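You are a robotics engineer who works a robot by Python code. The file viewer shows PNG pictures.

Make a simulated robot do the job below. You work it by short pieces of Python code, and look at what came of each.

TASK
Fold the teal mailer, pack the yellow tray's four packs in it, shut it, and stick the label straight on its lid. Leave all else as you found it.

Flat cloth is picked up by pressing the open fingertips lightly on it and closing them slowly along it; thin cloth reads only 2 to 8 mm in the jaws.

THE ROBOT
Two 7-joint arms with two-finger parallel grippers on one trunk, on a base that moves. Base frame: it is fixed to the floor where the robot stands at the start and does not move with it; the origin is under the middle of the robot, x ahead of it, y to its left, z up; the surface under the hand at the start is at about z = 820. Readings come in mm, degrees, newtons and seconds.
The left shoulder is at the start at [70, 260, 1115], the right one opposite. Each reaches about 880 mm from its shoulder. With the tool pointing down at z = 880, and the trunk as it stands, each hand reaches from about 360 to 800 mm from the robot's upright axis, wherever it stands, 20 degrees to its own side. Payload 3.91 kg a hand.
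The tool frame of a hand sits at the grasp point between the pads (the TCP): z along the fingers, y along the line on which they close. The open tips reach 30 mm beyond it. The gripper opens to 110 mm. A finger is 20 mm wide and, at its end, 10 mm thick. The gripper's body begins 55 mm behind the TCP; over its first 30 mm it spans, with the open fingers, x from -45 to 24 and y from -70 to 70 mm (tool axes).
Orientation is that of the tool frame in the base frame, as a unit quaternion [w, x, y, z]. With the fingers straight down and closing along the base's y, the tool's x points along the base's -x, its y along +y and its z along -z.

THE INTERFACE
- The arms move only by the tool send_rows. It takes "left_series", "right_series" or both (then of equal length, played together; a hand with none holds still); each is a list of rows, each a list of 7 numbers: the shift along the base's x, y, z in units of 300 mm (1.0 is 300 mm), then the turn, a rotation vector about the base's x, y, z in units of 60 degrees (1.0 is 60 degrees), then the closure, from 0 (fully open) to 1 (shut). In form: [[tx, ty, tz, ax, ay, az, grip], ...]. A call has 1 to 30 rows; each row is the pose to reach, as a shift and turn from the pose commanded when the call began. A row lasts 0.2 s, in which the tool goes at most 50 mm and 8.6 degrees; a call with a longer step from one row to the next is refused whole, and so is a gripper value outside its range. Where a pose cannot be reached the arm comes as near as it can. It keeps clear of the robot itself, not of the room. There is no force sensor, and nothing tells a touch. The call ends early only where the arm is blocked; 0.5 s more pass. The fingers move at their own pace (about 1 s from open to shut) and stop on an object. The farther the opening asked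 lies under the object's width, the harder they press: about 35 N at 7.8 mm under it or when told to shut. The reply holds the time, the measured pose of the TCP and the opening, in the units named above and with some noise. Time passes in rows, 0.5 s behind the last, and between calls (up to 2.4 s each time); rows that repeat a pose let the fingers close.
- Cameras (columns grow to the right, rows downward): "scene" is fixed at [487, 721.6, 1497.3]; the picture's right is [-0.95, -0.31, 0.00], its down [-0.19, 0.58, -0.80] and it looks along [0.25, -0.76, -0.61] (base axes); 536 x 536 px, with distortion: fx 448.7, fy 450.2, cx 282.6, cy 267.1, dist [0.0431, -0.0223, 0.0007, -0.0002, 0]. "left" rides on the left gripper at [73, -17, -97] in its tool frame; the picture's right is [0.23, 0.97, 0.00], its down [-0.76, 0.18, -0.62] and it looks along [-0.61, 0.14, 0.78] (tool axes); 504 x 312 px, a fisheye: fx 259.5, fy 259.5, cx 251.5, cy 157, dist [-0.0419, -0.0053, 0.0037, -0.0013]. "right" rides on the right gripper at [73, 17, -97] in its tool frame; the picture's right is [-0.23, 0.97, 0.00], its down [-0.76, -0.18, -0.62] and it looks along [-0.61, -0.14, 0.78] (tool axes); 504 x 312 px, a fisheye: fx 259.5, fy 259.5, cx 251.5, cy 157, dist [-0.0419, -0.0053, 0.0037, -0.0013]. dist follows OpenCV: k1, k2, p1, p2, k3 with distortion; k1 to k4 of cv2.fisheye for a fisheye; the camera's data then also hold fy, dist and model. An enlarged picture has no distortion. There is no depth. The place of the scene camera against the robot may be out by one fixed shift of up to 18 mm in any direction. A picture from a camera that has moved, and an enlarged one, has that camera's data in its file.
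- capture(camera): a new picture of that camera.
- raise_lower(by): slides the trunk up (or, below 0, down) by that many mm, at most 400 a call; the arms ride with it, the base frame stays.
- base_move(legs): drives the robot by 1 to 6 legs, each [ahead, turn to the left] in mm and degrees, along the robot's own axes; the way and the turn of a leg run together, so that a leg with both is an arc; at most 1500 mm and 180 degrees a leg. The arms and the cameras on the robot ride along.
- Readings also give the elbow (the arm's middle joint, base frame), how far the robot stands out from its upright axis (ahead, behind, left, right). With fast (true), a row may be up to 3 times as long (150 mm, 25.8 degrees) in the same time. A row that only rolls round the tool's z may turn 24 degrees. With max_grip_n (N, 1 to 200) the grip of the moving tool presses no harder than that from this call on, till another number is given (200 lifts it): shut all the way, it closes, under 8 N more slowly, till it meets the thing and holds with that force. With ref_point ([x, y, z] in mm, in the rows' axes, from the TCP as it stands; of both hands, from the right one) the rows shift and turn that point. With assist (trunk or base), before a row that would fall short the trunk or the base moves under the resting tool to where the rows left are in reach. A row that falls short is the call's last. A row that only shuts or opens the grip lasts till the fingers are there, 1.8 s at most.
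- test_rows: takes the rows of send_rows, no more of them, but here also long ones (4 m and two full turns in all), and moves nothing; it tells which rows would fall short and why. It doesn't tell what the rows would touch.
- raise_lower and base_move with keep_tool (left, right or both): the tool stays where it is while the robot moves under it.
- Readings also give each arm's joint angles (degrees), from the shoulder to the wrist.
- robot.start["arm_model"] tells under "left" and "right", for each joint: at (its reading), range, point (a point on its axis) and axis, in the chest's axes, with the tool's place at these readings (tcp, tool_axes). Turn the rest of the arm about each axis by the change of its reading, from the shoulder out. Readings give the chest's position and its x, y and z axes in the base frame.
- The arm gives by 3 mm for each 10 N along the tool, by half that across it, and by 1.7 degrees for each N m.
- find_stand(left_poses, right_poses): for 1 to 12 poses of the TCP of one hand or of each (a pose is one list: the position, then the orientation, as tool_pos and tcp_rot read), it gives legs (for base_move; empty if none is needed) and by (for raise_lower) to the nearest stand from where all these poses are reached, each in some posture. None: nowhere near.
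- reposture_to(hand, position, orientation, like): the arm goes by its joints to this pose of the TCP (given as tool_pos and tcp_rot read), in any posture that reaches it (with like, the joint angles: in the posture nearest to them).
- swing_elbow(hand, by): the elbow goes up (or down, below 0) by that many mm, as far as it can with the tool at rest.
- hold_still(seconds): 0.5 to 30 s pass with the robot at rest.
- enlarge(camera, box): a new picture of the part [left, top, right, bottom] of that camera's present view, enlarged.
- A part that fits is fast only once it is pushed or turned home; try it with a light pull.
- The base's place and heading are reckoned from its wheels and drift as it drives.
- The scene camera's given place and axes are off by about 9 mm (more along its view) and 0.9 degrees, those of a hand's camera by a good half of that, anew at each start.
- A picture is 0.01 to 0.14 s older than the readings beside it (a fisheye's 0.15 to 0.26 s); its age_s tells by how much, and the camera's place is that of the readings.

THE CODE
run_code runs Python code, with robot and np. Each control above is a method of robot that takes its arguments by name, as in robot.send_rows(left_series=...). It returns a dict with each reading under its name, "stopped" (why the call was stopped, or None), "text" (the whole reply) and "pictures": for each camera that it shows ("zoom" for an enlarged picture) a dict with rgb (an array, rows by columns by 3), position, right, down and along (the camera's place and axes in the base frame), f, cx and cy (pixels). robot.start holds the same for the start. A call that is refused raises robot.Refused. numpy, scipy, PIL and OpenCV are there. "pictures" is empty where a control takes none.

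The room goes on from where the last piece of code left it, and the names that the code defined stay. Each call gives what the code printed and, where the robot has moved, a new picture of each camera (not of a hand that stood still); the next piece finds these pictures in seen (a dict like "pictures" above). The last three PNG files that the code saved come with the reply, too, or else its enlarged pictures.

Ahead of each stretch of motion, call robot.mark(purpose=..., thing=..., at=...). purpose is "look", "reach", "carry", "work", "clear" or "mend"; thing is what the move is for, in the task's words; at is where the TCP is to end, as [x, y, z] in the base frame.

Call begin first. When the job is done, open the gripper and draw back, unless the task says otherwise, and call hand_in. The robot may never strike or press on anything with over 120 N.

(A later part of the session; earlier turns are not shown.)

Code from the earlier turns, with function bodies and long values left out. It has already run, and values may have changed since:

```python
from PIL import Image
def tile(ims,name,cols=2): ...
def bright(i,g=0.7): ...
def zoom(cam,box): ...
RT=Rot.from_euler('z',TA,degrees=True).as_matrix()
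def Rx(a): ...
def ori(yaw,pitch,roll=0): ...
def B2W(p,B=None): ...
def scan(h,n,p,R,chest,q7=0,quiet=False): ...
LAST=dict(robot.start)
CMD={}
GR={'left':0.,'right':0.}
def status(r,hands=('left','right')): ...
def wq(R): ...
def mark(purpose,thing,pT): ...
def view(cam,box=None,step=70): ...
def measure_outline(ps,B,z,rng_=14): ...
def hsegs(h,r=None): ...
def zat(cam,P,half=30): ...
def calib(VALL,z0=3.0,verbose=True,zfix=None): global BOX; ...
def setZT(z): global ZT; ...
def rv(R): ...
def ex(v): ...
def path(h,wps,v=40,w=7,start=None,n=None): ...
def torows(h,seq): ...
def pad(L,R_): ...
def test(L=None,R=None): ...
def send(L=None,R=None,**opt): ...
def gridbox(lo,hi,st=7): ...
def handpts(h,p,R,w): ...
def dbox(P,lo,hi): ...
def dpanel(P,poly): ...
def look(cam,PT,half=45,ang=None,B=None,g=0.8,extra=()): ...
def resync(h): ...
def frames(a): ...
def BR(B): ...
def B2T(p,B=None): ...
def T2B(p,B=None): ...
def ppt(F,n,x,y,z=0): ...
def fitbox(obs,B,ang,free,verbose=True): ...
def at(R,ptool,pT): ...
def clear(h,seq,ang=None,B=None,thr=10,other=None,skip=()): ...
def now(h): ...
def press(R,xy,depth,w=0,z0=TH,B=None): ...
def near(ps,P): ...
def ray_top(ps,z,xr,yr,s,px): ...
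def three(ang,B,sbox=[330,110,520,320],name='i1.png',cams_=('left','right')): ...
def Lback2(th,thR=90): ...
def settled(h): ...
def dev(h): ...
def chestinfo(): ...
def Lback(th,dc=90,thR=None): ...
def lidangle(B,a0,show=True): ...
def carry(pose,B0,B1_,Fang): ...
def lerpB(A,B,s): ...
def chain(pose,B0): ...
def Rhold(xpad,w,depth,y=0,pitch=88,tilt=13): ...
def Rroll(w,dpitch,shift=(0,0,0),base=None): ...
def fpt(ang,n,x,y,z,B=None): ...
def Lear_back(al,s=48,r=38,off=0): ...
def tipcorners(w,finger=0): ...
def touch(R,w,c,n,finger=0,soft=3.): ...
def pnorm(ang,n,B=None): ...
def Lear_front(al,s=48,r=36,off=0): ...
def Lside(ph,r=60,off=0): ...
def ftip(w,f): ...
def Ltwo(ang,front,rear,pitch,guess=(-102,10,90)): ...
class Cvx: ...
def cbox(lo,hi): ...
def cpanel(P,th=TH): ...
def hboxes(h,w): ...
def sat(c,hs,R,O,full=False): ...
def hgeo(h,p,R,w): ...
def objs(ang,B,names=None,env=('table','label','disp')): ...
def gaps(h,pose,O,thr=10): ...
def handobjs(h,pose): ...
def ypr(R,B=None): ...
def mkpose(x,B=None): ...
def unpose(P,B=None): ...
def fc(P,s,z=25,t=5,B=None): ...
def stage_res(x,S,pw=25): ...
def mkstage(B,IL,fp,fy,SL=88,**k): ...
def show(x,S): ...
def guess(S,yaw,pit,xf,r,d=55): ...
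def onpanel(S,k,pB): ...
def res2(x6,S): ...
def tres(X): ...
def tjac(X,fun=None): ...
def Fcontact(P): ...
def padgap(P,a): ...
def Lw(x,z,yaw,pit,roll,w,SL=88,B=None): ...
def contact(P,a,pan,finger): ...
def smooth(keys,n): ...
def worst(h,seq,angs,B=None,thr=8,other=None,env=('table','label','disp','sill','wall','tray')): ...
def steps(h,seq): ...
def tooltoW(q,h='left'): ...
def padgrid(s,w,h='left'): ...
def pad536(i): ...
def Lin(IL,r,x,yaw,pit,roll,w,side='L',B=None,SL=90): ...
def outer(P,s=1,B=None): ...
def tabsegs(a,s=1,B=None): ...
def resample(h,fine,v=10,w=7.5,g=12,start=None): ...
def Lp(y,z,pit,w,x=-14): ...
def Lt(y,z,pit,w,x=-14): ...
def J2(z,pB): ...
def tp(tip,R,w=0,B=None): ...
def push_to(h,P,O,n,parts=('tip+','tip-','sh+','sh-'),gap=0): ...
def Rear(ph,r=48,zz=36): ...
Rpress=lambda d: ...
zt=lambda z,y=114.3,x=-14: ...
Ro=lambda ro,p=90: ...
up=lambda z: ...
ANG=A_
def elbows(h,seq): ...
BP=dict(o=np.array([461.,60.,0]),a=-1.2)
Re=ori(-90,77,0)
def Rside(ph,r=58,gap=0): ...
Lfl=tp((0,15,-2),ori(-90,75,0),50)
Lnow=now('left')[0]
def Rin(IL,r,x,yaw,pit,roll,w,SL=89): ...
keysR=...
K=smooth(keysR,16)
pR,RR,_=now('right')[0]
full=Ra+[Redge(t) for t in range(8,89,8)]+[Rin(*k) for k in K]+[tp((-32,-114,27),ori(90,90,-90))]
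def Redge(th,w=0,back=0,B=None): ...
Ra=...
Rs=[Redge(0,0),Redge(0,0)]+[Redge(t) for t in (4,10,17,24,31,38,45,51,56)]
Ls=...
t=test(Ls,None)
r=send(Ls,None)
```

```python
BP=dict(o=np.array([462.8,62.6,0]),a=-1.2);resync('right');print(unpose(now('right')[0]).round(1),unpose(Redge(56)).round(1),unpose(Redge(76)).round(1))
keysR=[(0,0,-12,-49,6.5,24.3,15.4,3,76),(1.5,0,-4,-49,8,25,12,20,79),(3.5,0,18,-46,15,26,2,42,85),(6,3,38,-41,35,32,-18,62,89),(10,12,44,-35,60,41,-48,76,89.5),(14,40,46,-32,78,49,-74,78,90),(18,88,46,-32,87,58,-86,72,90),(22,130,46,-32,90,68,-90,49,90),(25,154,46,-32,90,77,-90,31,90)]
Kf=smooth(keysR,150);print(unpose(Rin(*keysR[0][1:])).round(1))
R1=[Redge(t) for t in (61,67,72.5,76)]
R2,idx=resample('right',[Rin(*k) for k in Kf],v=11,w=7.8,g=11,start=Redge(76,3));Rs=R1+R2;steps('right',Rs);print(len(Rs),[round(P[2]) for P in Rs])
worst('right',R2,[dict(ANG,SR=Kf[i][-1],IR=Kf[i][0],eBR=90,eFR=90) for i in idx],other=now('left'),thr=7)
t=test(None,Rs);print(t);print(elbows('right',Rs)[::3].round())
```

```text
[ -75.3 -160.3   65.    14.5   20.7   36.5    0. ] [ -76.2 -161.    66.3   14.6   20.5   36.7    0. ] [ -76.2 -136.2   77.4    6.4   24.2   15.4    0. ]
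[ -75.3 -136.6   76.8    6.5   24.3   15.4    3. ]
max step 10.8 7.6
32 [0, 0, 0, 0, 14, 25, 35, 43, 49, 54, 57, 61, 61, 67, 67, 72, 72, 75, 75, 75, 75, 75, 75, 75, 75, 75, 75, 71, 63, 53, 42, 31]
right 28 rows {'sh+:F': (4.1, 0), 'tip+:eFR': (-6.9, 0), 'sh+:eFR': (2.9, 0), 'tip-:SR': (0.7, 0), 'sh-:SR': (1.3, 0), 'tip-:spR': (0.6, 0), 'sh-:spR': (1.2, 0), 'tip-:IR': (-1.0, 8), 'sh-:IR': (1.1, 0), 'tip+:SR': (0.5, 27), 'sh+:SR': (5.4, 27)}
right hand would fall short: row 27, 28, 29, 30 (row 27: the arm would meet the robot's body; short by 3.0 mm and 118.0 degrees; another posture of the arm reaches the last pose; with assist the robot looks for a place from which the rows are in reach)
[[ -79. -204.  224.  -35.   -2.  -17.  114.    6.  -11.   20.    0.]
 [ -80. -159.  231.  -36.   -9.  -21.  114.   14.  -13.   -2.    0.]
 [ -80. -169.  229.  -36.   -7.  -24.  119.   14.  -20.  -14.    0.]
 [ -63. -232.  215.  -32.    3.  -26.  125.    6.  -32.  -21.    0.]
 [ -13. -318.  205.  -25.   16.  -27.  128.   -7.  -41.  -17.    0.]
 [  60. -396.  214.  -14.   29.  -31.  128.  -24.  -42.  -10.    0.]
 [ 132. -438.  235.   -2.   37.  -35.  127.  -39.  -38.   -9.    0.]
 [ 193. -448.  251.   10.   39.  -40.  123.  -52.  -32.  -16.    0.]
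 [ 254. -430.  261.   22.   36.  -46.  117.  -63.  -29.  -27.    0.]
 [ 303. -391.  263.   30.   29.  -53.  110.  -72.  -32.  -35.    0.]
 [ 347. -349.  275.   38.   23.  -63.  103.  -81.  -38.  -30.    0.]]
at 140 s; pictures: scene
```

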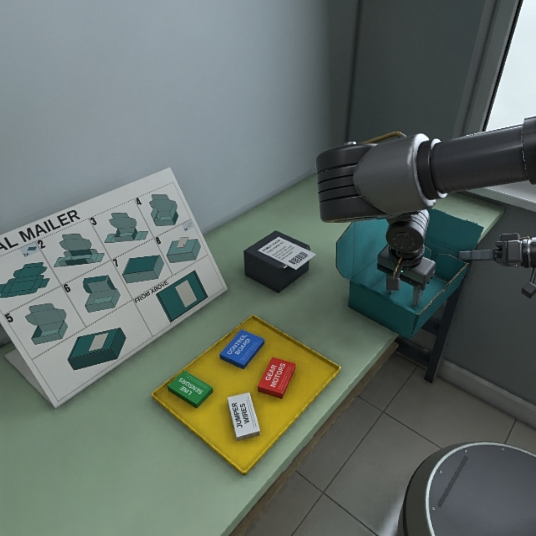

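```python
def torows(h,seq):
    p0,R0_=CMD[h];out=[];last=np.zeros(3)
    for p,R,w in seq:
        v=rv(R@R0_.T);n=np.linalg.norm(v)
        if n>1e-6: v=min((v,v*(1-2*np.pi/n)),key=lambda c:np.linalg.norm(c-last))
        last=v;out.append([float(x) for x in np.r_[RT@(p-p0)/300,np.degrees(RT@v)/60,np.clip(1-w/110,0,1)]])
    return out
t=test(None,Rs+[tp((-32,-114,27),ori(90,90,-90))]);print(t);assert 'every row' in t
mark('work','teal mailer: right inner wall over the ears',Rs[-1][0])
r=send(None,Rs[:16]);r=send(None,Rs[16:]);status(r);print(chestinfo());ANG.update(SR=89,IR=155,eBR=90,eFR=90)
PP=three(ANG,BP,sbox=[340,160,520,340])
```

```text
every row is in reach
t 143.9 stopped None chest [ 43.6  33.1 549.4] -0.6
 r tcp [375.6 -67.7 118.9] w 71.5 el [  70. -408.  219.] q [-12, 31, -34, 129, -22, -43, -9] dev [-1.2 -2.2  3.5] [-0.  -0.2 -0.1]
t 147.6 stopped None chest [ 43.7  34.4 548.6] -0.6
 r tcp [426.7 -48.9  62.5] w 29.1 el [ 393. -341.  320.] q [50, 22, -81, 103, -77, -34, -19] dev [-1.8 -1.2  4. ] [-0.1  0.   0.1]
t 147.6 stopped None chest [ 43.7  34.4 548.6] -0.6
 l tcp [461.9  81.5  33.6] w 50.2 el [459. 363. 394.] q [67, 15, -112, 94, -47, -19, 71] dev [ 0.5 -1.3  8.1] [ 0.  -0.1  0.2]
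 r tcp [426.7 -48.9  62.5] w 29.1 el [ 393. -341.  320.] q [50, 22, -81, 103, -77, -34, -19] dev [-1.8 -1.2  4. ] [-0.1  0.   0.1]
(array([ 43.7,  34.4, 548.6]), array([  -1.7,    0.4, 1000. ]), [56.6, 17.2, -22.5])
at 148 s; pictures: scene, right, i1.png
```

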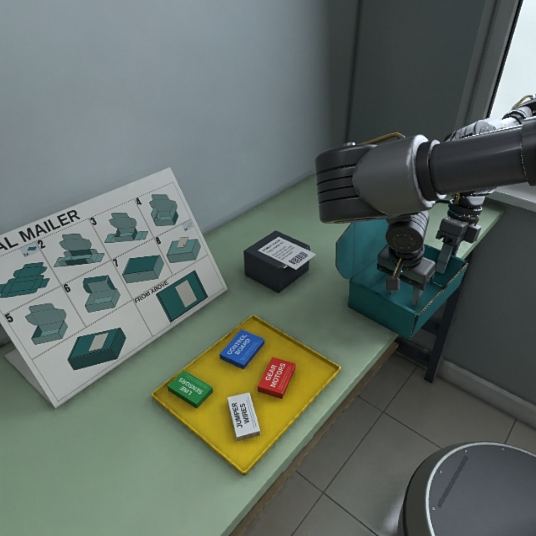

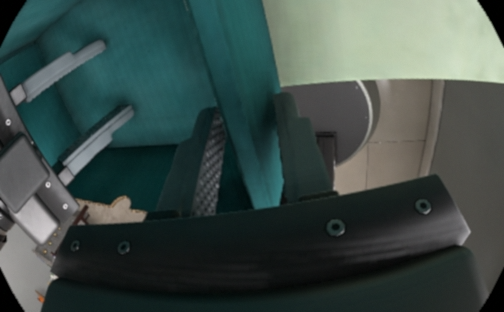

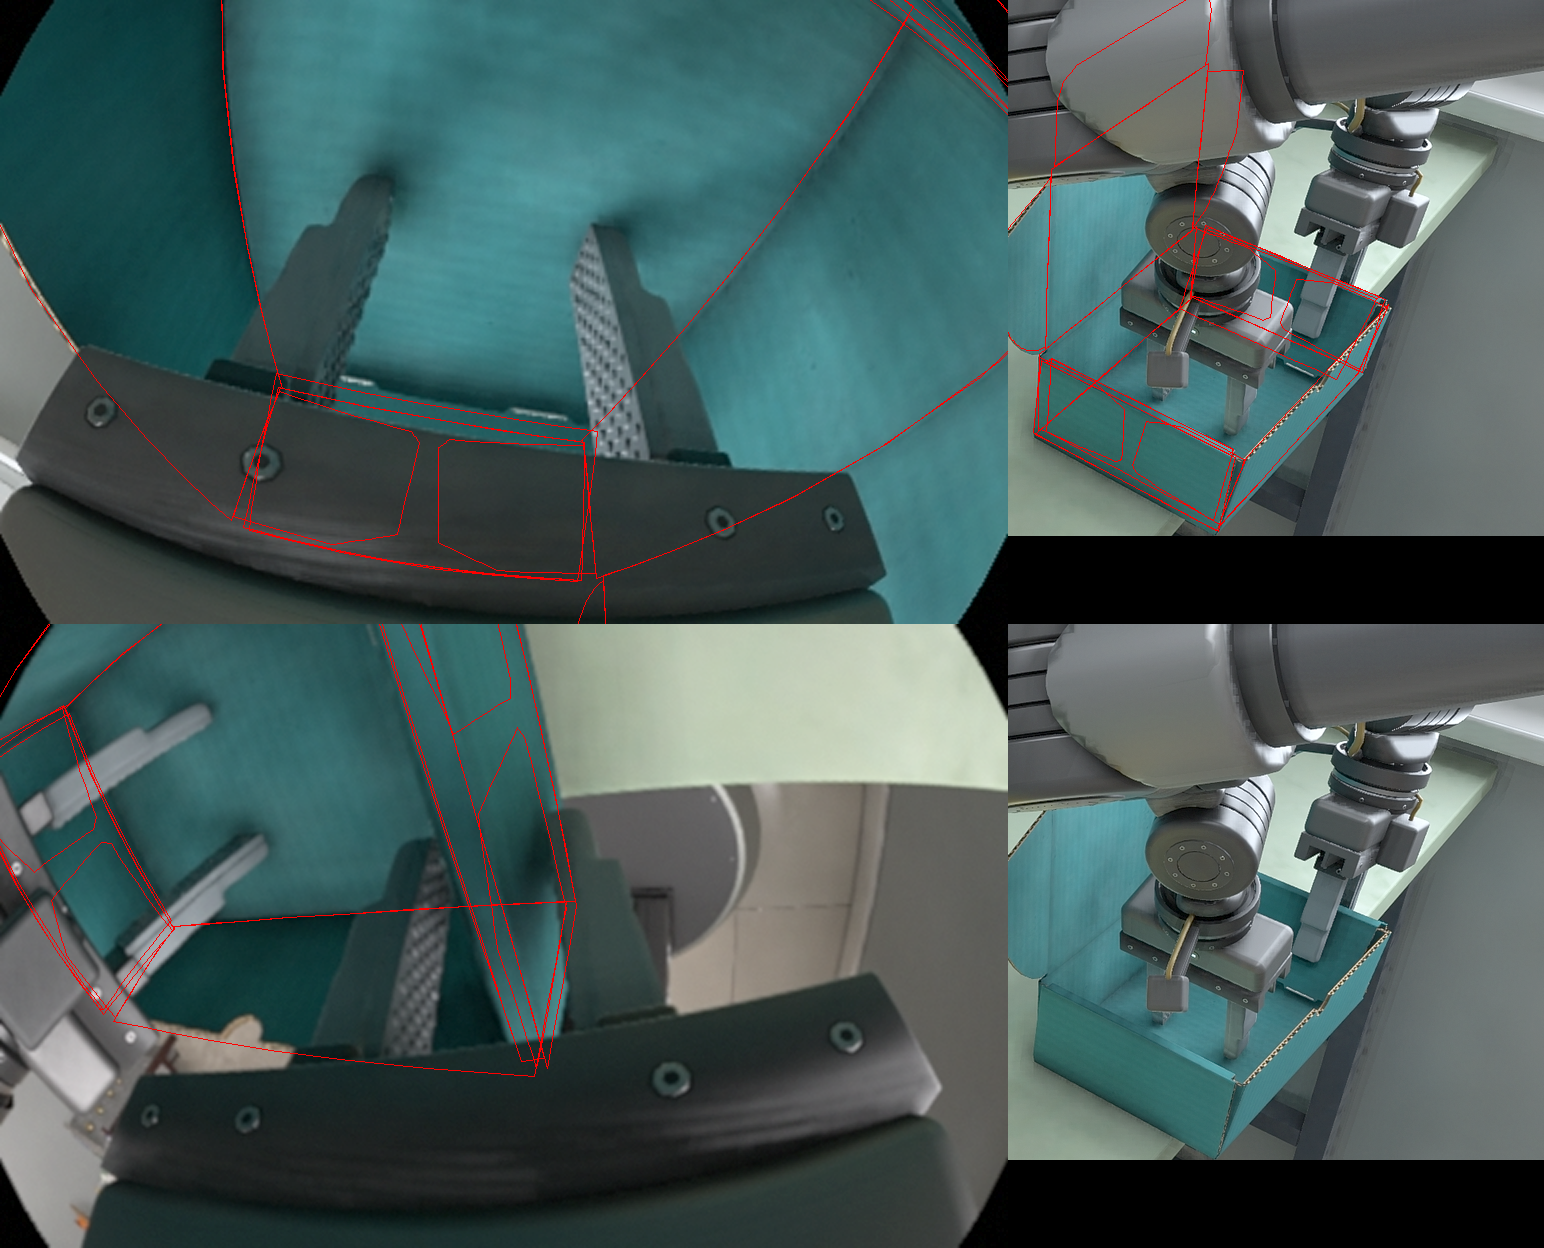

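```python
resync('right');P=now('right')[0];t0_=fc(P,0,30,0);print(t0_.round(1),ypr(P[1]).round(1))
def Rt(y,z,pit,w,x=-33.5): return tp((x,y,z),ori(90,pit,-90),w)
z0=t0_[2]
Rs=[Rt(-107.5,z0,77,25),Rt(-109.5,z0+.5,76.5,20),Rt(-111,z0+1.2,76.5,14),Rt(-112.5,z0+2,77,0),Rt(-113,z0+2.3,79,0),Rt(-113.6,z0+2.3,82,0),Rt(-114.2,z0+2.2,85,0),Rt(-114.6,z0+2,88,0),Rt(-114.8,z0+1.5,90,0)]
steps('right',Rs);t=test(None,Rs);print(t);assert 'every row' in t
mark('work','teal mailer: press right inner wall home',Rs[-1][0])
r=send(None,Rs);status(r);print(chestinfo());ANG.update(IR=180)
z1=zat('left',B2W(np.array([0,-110,3.]),BP),75);z2=zat('scene',B2W(np.array([-35,-110,35.]),BP),24);z3=zoom('right',[150,0,330,180])
tile([bright(z['rgb'],.6) for z in (z1,z2,z3)],'i1.png',3)
```

```text
[ -33.8 -105.5   33.2] [ 90.3  77.1 -89.8]
max step 2.3 3.0
every row is in reach
t 150.0 stopped None chest [ 44.5  32.9 550.6] -0.6
 r tcp [428.2 -51.6  64.1] w 8.5 el [ 450. -280.  385.] q [65, 12, -102, 100, -77, -28, -1] dev [ 1.3 -0.1 -0.7] [-0.1 -0.1 -0.1]
t 150.0 stopped None chest [ 44.5  32.9 550.6] -0.6
 l tcp [462.5  80.7  33.6] w 50.5 el [458. 360. 395.] q [67, 15, -112, 94, -47, -19, 71] dev [ 1.  -2.   8.1] [-0.1 -0.2  0.2]
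 r tcp [428.2 -51.6  64.1] w 8.5 el [ 450. -280.  385.] q [65, 12, -102, 100, -77, -28, -1] dev [ 1.3 -0.1 -0.7] [-0.1 -0.1 -0.1]
(array([ 44.5,  32.9, 550.6]), array([  -1.4,    0.1, 1000. ]), [56.6, 17.2, -22.5])
at 150 s; pictures: scene, right, i1.png
```

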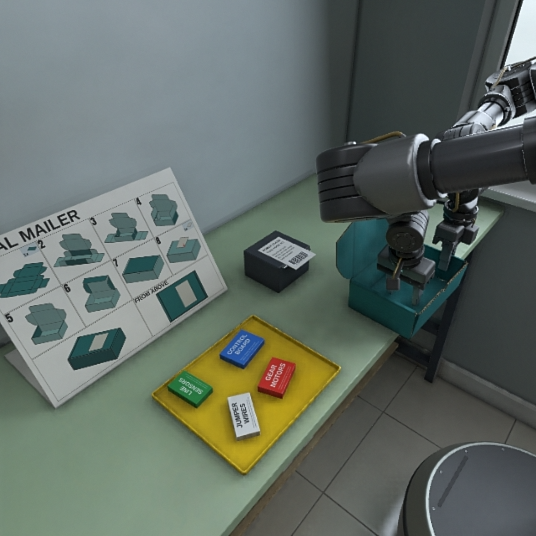

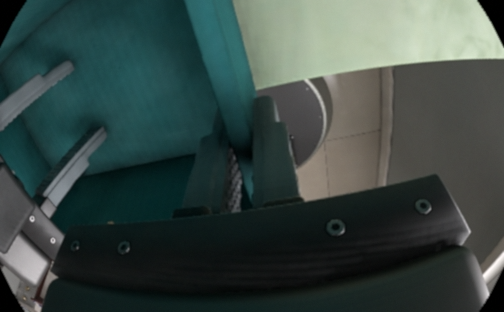

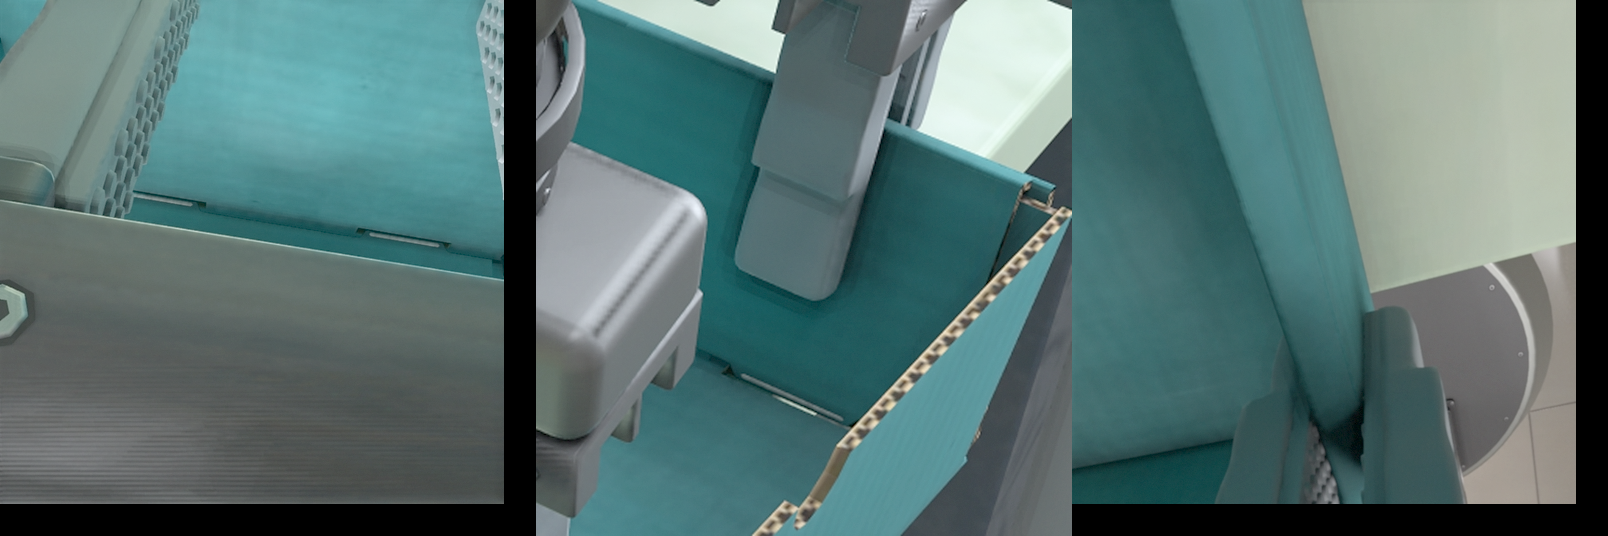

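```python
zz=z0+1.5
Rs=[Rt(-114.8,zz-2.5,90.5,5.5),Rt(-114.8,zz-5.5,91,5.5),Rt(-114.8,zz-8.5,91,5.5),Rt(-114.8,zz-11.5,91,5.5),Rt(-114.8,zz-13,91,5.5),Rt(-114.8,zz-13,91,5.5)]
mark('work','teal mailer: press right inner wall down into its slots',Rs[-1][0])
r=send(None,Rs);print(chestinfo())
z1=zat('left',B2W(np.array([20,-110,3.]),BP),42);z2=zat('scene',B2W(np.array([-35,-110,35.]),BP),24)
r=send(None,[Rt(-114.8,zz-8,90.5,9),Rt(-114.8,zz-6,90,16),Rt(-114.8,zz-6,90,16)])
z3=zat('left',B2W(np.array([20,-110,3.]),BP),42);z4=zat('scene',B2W(np.array([-35,-110,35.]),BP),24)
tile([bright(z['rgb'],.6) for z in (z1,z2,z3,z4)],'i1.png',2)
```

```text
t 151.4 stopped None chest [ 43.1  33.8 548.9] -0.6
 r tcp [426.8 -51.1  56.4] w 9.4 el [ 461. -265.  405.] q [69, 10, -110, 100, -70, -24, 0] dev [-0.2 -0.2  4.6] [ 0.4 -0.1 -0.1]
(array([ 43.1,  33.8, 548.9]), array([  -2.4,   -0.2, 1000. ]), [56.6, 17.2, -22.5])
t 152.1 stopped None chest [ 43.4  33.3 548.6] -0.6
 r tcp [426.  -52.7  56.9] w 16.1 el [ 461. -269.  402.] q [69, 10, -110, 100, -70, -25, 0] dev [-0.9 -1.2 -1.9] [-0.2  0.2 -0.1]
at 152 s; pictures: scene, right, i1.png
```

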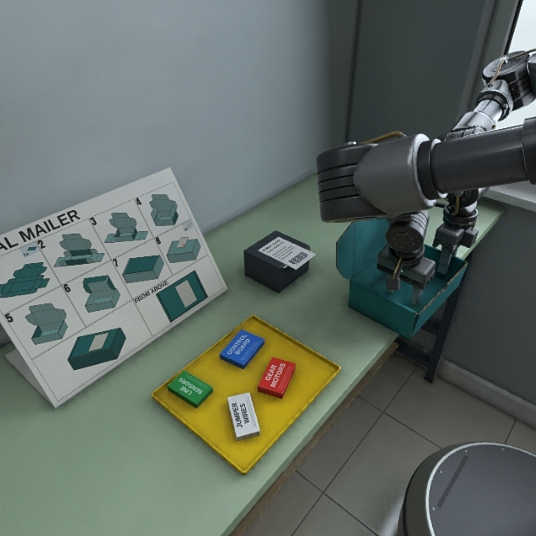

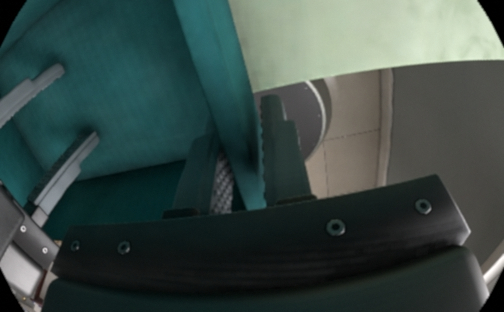

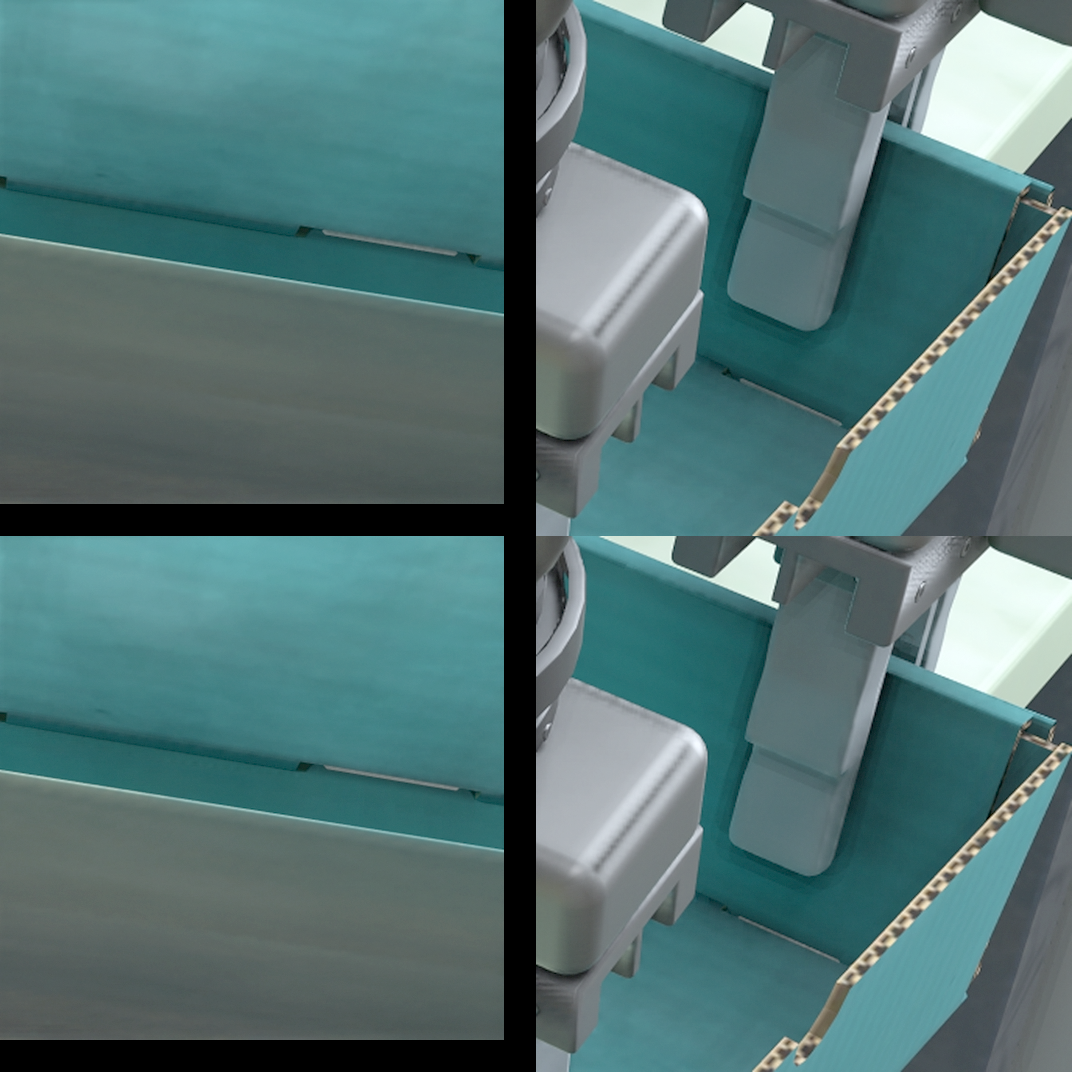

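```python
Rq=lambda x,y,z,ro,w:tp((x,y,z),ori(90,90,ro),w)
Rs=[Rq(-33.5,-114.8,zz-4,-88,28),Rq(-33,-114.8,44,-81,30),Rq(-30,-114.8,64,-73,30),Rq(-26,-114.5,80,-65,26),Rq(-20,-114,85,-57,10),Rq(-13,-113,86,-49,0),Rq(-8,-112.5,84,-41,0),Rq(-6,-112.5,79,-36,0),Rq(-6,-112.5,74,-35,0),Rq(-6,-112.5,69,-35,0),Rq(-6,-112.5,64.5,-35,0),Rq(-6,-112.5,60.5,-35,0)]
steps('right',Rs);worst('right',Rs,ANG,other=now('left'),thr=8);t=test(None,Rs);print(t);assert 'every row' in t
mark('work','teal mailer: press the right wall top down',Rs[-1][0])
r=send(None,Rs);print(chestinfo())
z3=zat('left',B2W(np.array([20,-110,3.]),BP),42);z4=zat('scene',B2W(np.array([-35,-110,35.]),BP),24)
tile([bright(z['rgb'],.6) for z in (z3,z4)],'i1.png',2)
```

```text
max step 20.2 8.0
right 12 rows {'tip+:SR': (-9.6, 11), 'tip+:spR': (-11.3, 11), 'tip-:IR': (-10.1, 11), 'tip-:spR': (-8.4, 10), 'tip-:SR': (-3.9, 11), 'tip+:IR': (-9.5, 11), 'tip+:eFR': (-3.7, 11), 'tip-:eBR': (1.2, 11), 'tip-:eFR': (2.3, 11)}
every row is in reach
t 155.0 stopped None chest [ 42.1  33.9 548. ] -0.6
 r tcp [454.6 -49.  101.9] w 0.0 el [ 475. -268.  447.] q [76, 10, -110, 102, -70, -18, 57] dev [ 0.1  0.8 11.4] [-0.1 -0.4  0. ]
(array([ 42.1,  33.9, 548. ]), array([  -3.5,   -0. , 1000. ]), [56.6, 17.2, -22.5])
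at 155 s; pictures: scene, right, i1.png
```

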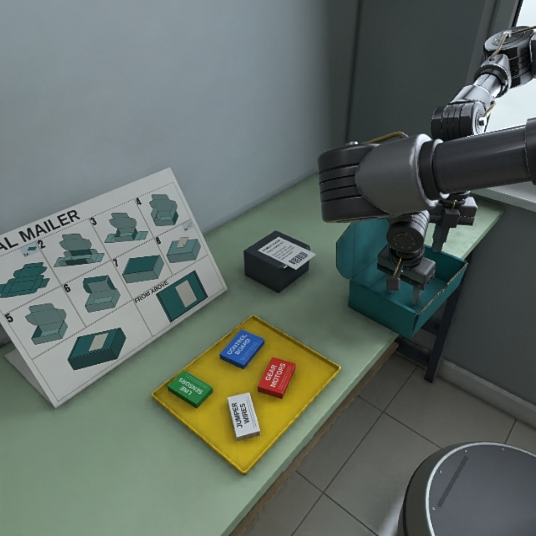

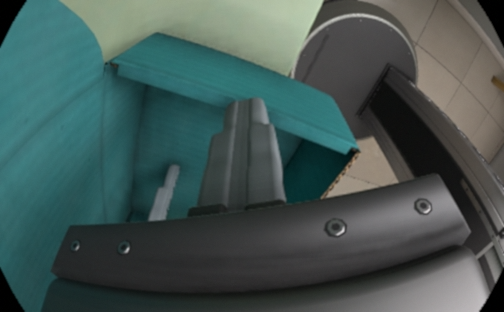

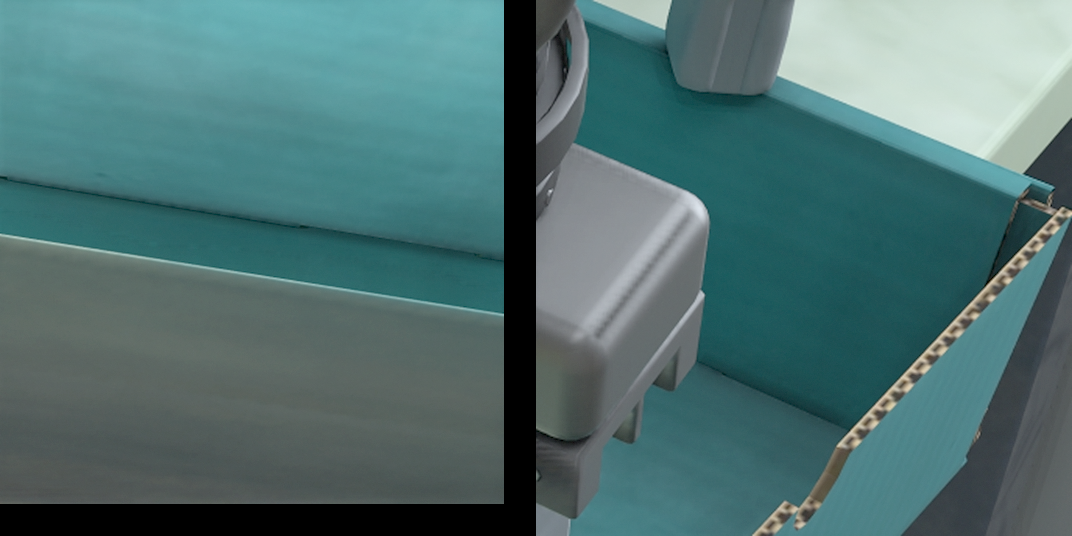

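```python
ANG=dict(F=84.5,B=84.5,lid=1,SL=88.5,SR=88.5,IL=180,IR=180,eFL=90,eBL=90,eFR=90,eBR=90,dL=0,dR=0,tuck=0)
def flap(side,lid,phi,w=0,back=0,gam=35,st=(100,36),B=None,Bang=None):
    B=B or BP;s=1 if side=='L' else -1;a=dict(B=Bang or ANG['B'],lid=lid,**{'d'+side:phi});F=frames(a);M=F['d'+side][:3,:3];g=np.radians(gam)
    z=M@np.array([-np.cos(g),-s*np.sin(g),0]);x=M@np.array([-np.sin(g),s*np.cos(g),0]);R=BR(B)@np.stack([x,np.cross(z,x),z],1)
    return B2T(ppt(F,'d'+side,146+st[0],s*(106.5+st[1])),B)-(30+back)*R[:,2],R,w
ch=np.array([45,34,550.])
for u0,v0 in ((520,20),(550,20)):
    B2=dict(o=np.array([u0,v0,0.]),a=0.);print(u0,v0)
    for side,h in (('R','right'),('L','left')):
        for n,P in (('pre',flap(side,1,0,back=45,B=B2)),('d0',flap(side,1,0,B=B2)),('d50',flap(side,1,50,B=B2)),('d95',flap(side,10,95,B=B2)),('low',flap(side,56,92,B=B2)),('out',flap(side,56,92,back=40,B=B2))):
            scan(h,n,P[0],P[1],ch)
```

```text
520 20
r pre          sw 70..110 (ev -425..) best 100 m34 q[87, 38, -104, 84, -50, 25, 53] el [ 429. -437.  524.]
r d0           sw 70..110 (ev -406..) best 100 m36 q[82, 35, -102, 82, -48, 22, 52] el [ 437. -419.  496.]
r d50          sw 60..110 (ev -421..) best 90 m32 q[72, 40, -90, 112, -52, -28, 109] el [ 408. -447.  455.]
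r d95          sw 0..100 (ev -180..) best 50 m17 q[26, 21, -54, 120, -4, -98, 65] el [ 292. -336.  233.]
r low          sw -30..50 (ev -121..) best 20 m30 q[-10, 9, -52, 100, 54, -1, 3] el [  68. -264.  175.]
r out          sw -40..40 (ev -108..) best 10 m31 q[-17, 8, -50, 104, 51, 4, -1] el [  22. -258.  183.]
l pre          sw 70..110 (ev 479..) best 100 m35 q[86, 36, -103, 85, -49, 23, 56] el [438. 491. 521.]
l d0           sw 70..110 (ev 459..) best 100 m36 q[81, 32, -102, 82, -48, 20, 55] el [446. 471. 493.]
l d50          sw 60..110 (ev 467..) best 100 m32 q[80, 35, -102, 112, -46, -28, 115] el [436. 488. 487.]
l d95          sw 10..100 (ev 267..) best 50 m15 q[29, 17, -57, 118, -8, -100, 70] el [306. 382. 234.]
l low          sw -30..40 (ev 184..) best 10 m27 q[-12, 4, -49, 98, 50, 2, -1] el [ 56. 295. 175.]
l out          sw -40..30 (ev 172..) best 10 m28 q[-15, 6, -55, 101, 56, 4, -1] el [ 37. 310. 179.]
550 20
r pre          sw 70..110 (ev -399..) best 110 m32 q[92, 33, -115, 77, -42, 33, 55] el [ 446. -411.  546.]
r d0           sw 70..110 (ev -381..) best 100 m33 q[82, 31, -102, 72, -51, 26, 48] el [ 450. -396.  495.]
r d50          sw 60..110 (ev -413..) best 100 m37 q[81, 38, -103, 107, -43, -22, 109] el [ 427. -434.  493.]
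r d95          sw 10..90 (ev -215..) best 50 m19 q[28, 19, -54, 115, 4, -96, 56] el [ 304. -328.  237.]
r low          sw -30..50 (ev -109..) best 20 m31 q[-8, 8, -49, 98, 50, -2, 4] el [  85. -254.  173.]
r out          sw -30..40 (ev -126..) best 10 m29 q[-15, 6, -45, 102, 47, 2, -1] el [  37. -246.  179.]
l pre          sw 70..110 (ev 454..) best 110 m33 q[91, 31, -114, 77, -41, 31, 57] el [454. 465. 544.]
l d0           sw 70..110 (ev 434..) best 100 m34 q[81, 29, -101, 73, -50, 25, 51] el [457. 449. 492.]
l d50          sw 60..110 (ev 460..) best 100 m38 q[81, 34, -102, 106, -44, -24, 112] el [441. 480. 490.]
l d95          sw 10..90 (ev 264..) best 50 m18 q[30, 16, -56, 113, -1, -97, 63] el [318. 376. 240.]
l low          sw -30..50 (ev 171..) best 20 m28 q[-5, 5, -53, 95, 55, -2, 3] el [ 98. 305. 171.]
l out          sw -30..40 (ev 188..) best 10 m27 q[-13, 4, -50, 100, 51, 2, -1] el [ 51. 299. 176.]
at 155 s; pictures: none, as the robot has not moved
```

```python
B2=dict(o=np.array([540,15,0.]),a=0.)
pL,RL,wL=now('left')[0];pLb=T2B(pL,BP);RLb=BR(BP).T@RL
n=9;ss=np.r_[0,0,(1-np.cos(np.pi*np.arange(1,n+1)/n))/2];Bs=[lerpB(BP,B2,s) for s in ss]
Ls=[(B2T(pLb,b)+[0,0,3.5],BR(b)@RLb,wL) for b in Bs]
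pR,RR,_=now('right')[0]
Rs=path('right',[(pR+[0,-2,30],RR,0,16),((500,-130,190),ori(90,74,-15),20),flap('R',1,0,36,back=65,B=B2)],v=32,w=6)
L_,R_=pad(Ls,Rs);steps('right',Rs);worst('right',R_,ANG,B=Bs,other=L_,thr=15);t=test(Ls,Rs);print(t,elbows('right',Rs)[-1].round());assert 'every row' in t
mark('carry','teal mailer',Ls[-1][0])
r=send(Ls,Rs);print(chestinfo());BP=dict(o=B2['o'].copy(),a=0.)
PP=three(ANG,BP,sbox=[320,130,500,310])
zt_=zoom('scene',[140,305,350,480]);Image.fromarray(bright(zt_['rgb'])).resize((1072,int(1072*zt_['rgb'].shape[0]/zt_['rgb'].shape[1])),Image.LANCZOS).save('i2.png');print(zt_['rgb'].shape)
```

```text
max step 37.1 7.9
right 11 rows {'tip+:eFR': (10.4, 0), 'tip-:eFR': (14.5, 0), 'tip-:eBR': (14.4, 0), 'tip+:SR': (3.4, 0), 'tip-:SR': (3.4, 0), 'tip+:spR': (1.8, 0), 'tip-:spR': (1.8, 0), 'tip+:IR': (3.3, 0), 'tip-:IR': (3.3, 0)}
every row is in reach [ 431. -429.  516.   85.   37.  -95.   76.  -60.   27.   45.    0.]
t 156.9 stopped stopped in row 8 (left hand): the arm was blocked; the commanded pose is now the measured one chest [ 45.8  35.4 549.3] -0.6
 l tcp [499.5  59.9  33.5] w 49.9 el [464. 334. 397.] q [68, 11, -111, 85, -48, -14, 69] dev [-38.8  24.8   4.5] [ 0.2 -0.  -0.5]
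 r tcp [ 508.9 -138.   197.9] w 27.5 el [ 429. -432.  510.] q [84, 37, -103, 111, -60, -5, 58] dev [-126.8   43.9  -51.6] [-17.  -10.4  12.4]
!!! clock: 156.9
left_tool_pos: [485.8, -130.7, 854.4]
left_tcp_rot: [0.072, 0.824, 0.552, -0.107]
left_width: 49.9
left_joint angles: [68.1, 11.0, -110.9, 84.6, -48.4, -14.3, 68.9]
left_elbow: [554.9, 137.4, 1217.9]
right_tool_pos: [420.7, -317.9, 1018.8]
right_tcp_rot: [0.135, -0.643, 0.751, 0.069]
right_width: 27.5
right_joint angles: [84.4, 36.6, -103.0, 111.3, -59.5, -4.6, 58.3]
right_elbow: [237.4, -560.8, 1331.1]
left joints allow a turn about the tool's z of: [260.0, -120.0]
right joints allow a turn about the tool's z of: [110.0, -240.0]
trunk travel left (down, up): [-880.0, 60.0]
robot x, y, heading: [56.6, 17.2, -22.5]
stands out: [530.0, 284.0, 380.0, 531.0]
chest position: [55.7, 15.8, 1370.2]
chest axes: [[0.9239, -0.3827, 0.0], [0.3827, 0.9239, -0.0015], [0.0006, 0.0014, 1.0]]
stopped in row 8 (left hand): the arm was blocked; the commanded pose is now the measured one
Traceback (most recent call last):
  File "code132", line 9, in <module>
    r=send(Ls,Rs);print(chestinfo());BP=dict(o=B2['o'].copy(),a=0.)
  File "code28", line 47, in send
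    print('!!!',r['text']);raise RuntimeError('move did not finish')
                           ^^^^^^^^^^^^^^^^^^^^^^^^^^^^^^^^^^^^^^^^^
RuntimeError: move did not finish
at 157 s; pictures: scene, right, left
```

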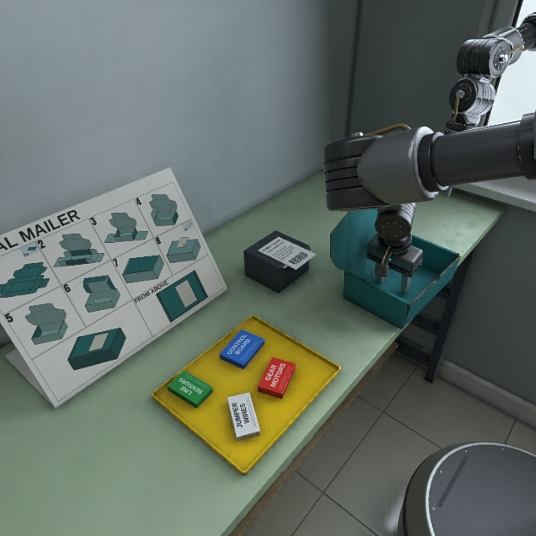

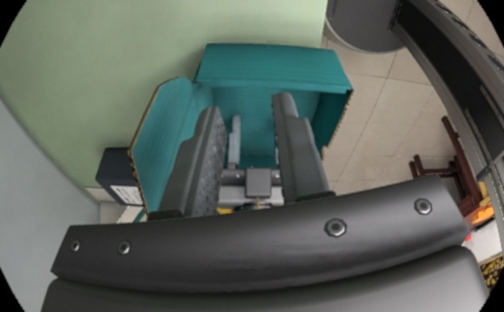

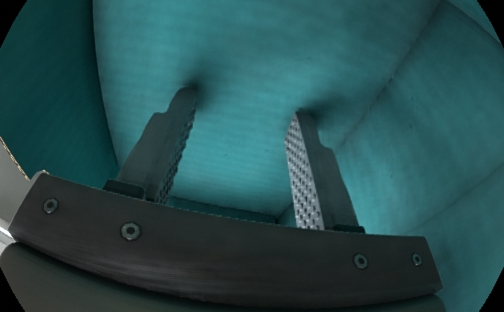

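```python
resync('left');resync('right');GR['right']=1-LAST['right_width']/110
BP=dict(o=np.array([500.3,41.0,0.]),a=-0.9);print(chestinfo())
PP=three(ANG,BP,sbox=[320,170,480,330])
z1=zat('scene',B2W(np.array([-75,110,10.]),BP),20);z2=zat('scene',B2W(np.array([-35,-110,20.]),BP),24);z3=zat('right',B2W(np.array([-70,-118,0.]),BP),45)
tile([bright(z['rgb'],.6) for z in (z1,z2,z3)],'i2.png',3)
```

```text
(array([ 45.8,  35.4, 549.3]), array([   0. ,    1.5, 1000. ]), [56.6, 17.2, -22.5])
at 157 s; pictures: i1.png, i2.png
```

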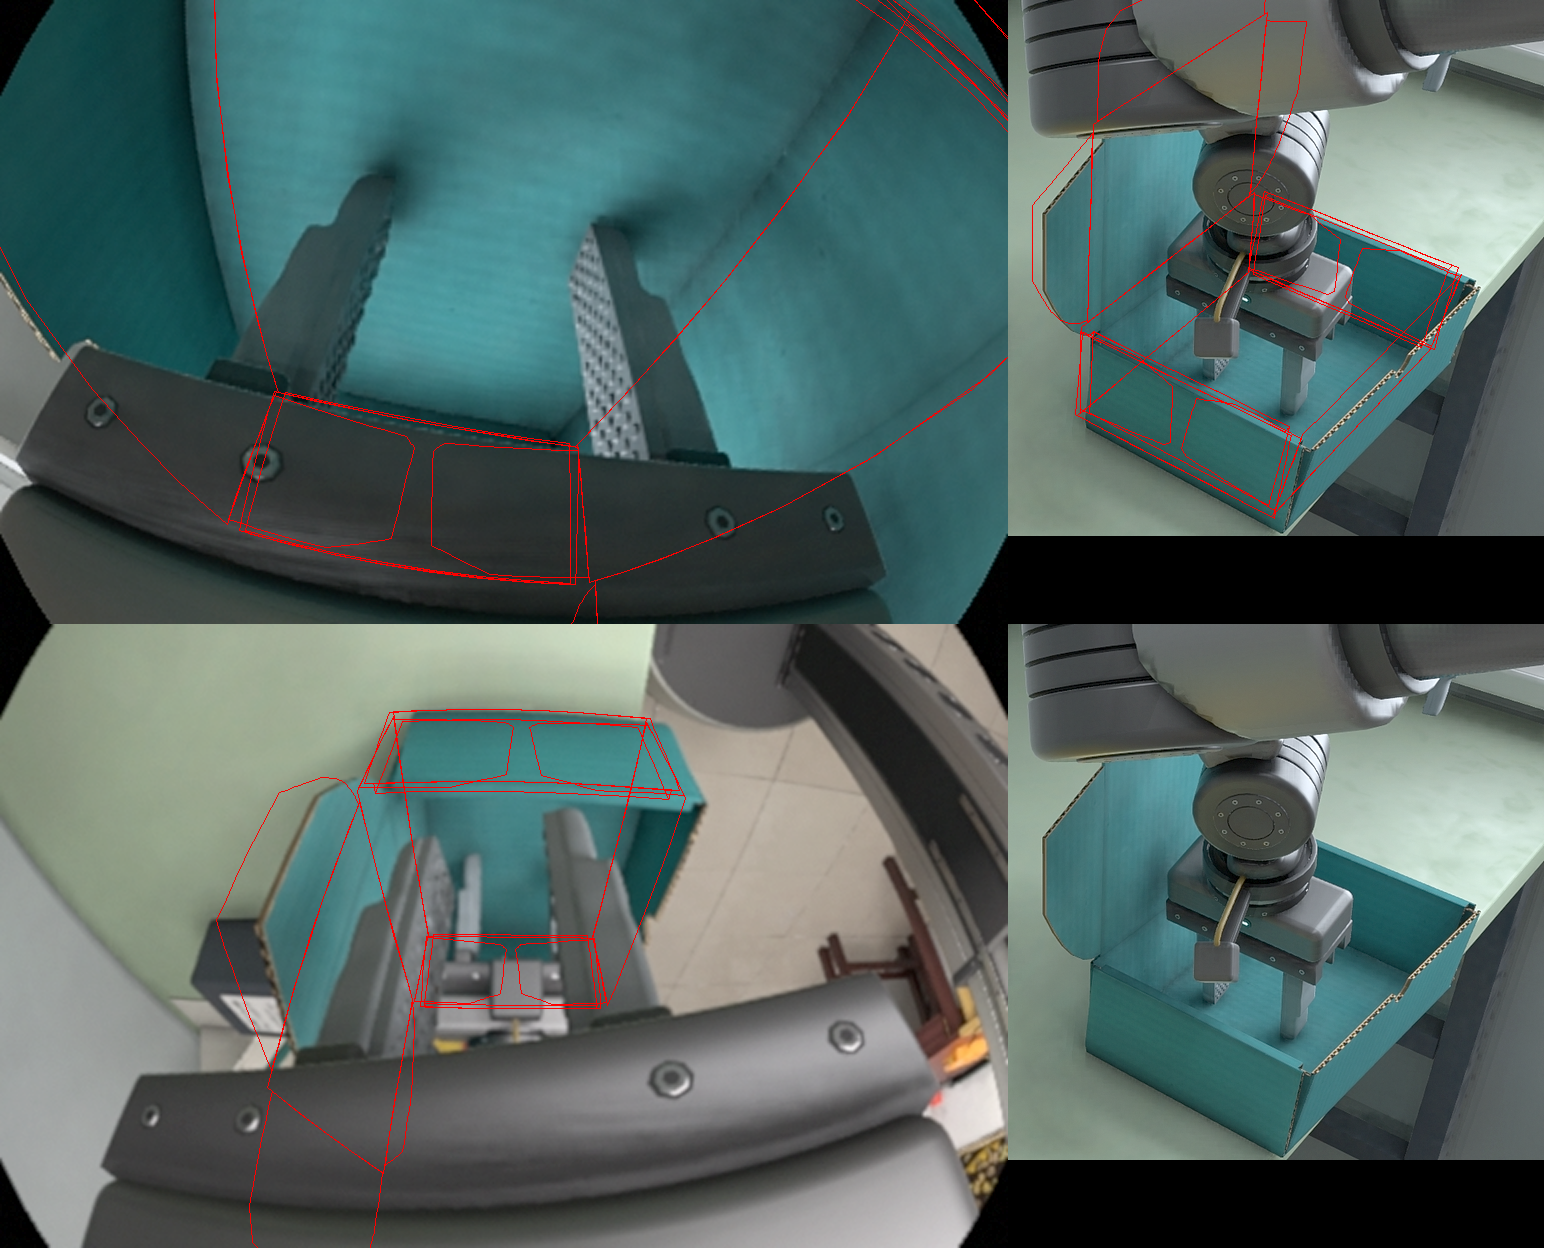

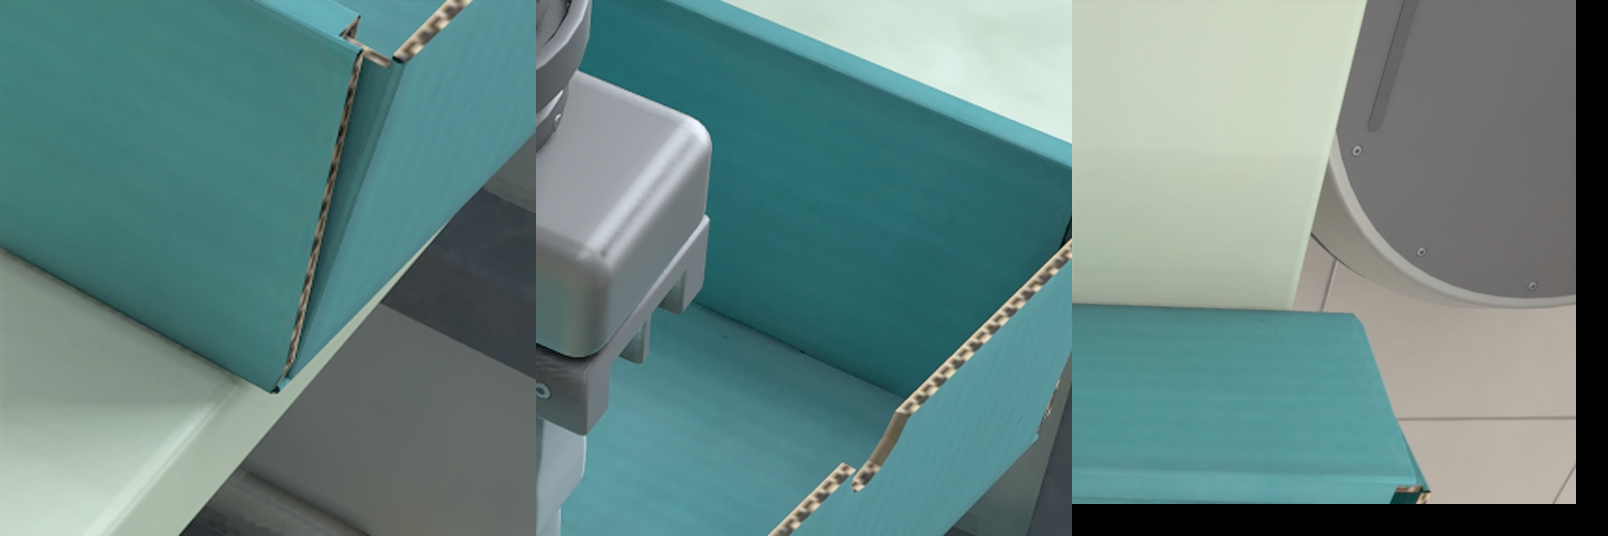

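```python
BP=dict(o=np.array([488.,48.,0.]),a=-1.5);B2=dict(o=np.array([530,48,0.]),a=-1.)
pL,RL,wL=now('left')[0]
Ls=[(pL+[-2,0,8],RL,72),(pL+[-4,0,10],RL,94),(pL+[-2,0,10],RL,110),(pL+[3,0,10],RL,110)]+[(pL+[d,0,10],RL,110) for d in (9,16,23,29,33.5,35.5)]
Bs=[lerpB(BP,B2,s) for s in (0,0,.1,.22,.37,.54,.7,.85,.95,1)]
Rs=path('right',[((555,-170,228),ori(90,64,-4),36),flap('R',1,0,36,back=65,B=B2)],v=18,w=4,n=10)
worst('right',Rs,ANG,B=Bs,other=Ls,thr=20);worst('left',Ls,ANG,B=Bs,thr=10);t=test(Ls,Rs);print(t);assert 'every row' in t
mark('carry','teal mailer',Ls[-1][0])
r=send(Ls,Rs);print(chestinfo());BP=dict(o=B2['o'].copy(),a=B2['a'])
PP=three(ANG,BP,sbox=[310,160,470,320])
zt_=zoom('scene',[140,290,350,500]);Image.fromarray(bright(zt_['rgb'])).resize((1072,1072),Image.LANCZOS).save('i2.png');print(zt_['rgb'].shape)
```

```text
right 10 rows {'tip-:dR': (19.0, 2)}
left 10 rows {'tip+:floor': (6.9, 0), 'tip-:floor': (6.9, 0), 'rail:lid': (7.1, 0), 'tip+:table': (9.9, 0), 'tip-:table': (9.9, 0), 'sh+:B': (0.7, 2), 'bs+:lid': (3.8, 8), 'tip+:B': (4.5, 2), 'sh+:lid': (4.3, 2), 'sh-:F': (10.0, 5)}
every row is in reach
t 160.1 stopped None chest [ 46.9  33.8 548.9] -0.6
 l tcp [536.8  60.4  42.9] w 110.1 el [472. 325. 410.] q [70, 10, -110, 78, -50, -9, 66] dev [ 1.8  0.5 -0.6] [ 0.3  0.1 -0. ]
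 r tcp [ 622.2 -150.1  249. ] w 35.7 el [ 435. -429.  517.] q [85, 36, -97, 83, -55, 24, 53] dev [-0.1  0.6 -0.5] [-0.1  0.2  0.5]
(array([ 46.9,  33.8, 548.9]), array([   0.2,   -0. , 1000. ]), [56.6, 17.2, -22.5])
(536, 536, 3)
at 160 s; pictures: scene, right, left, i1.png, i2.png
```

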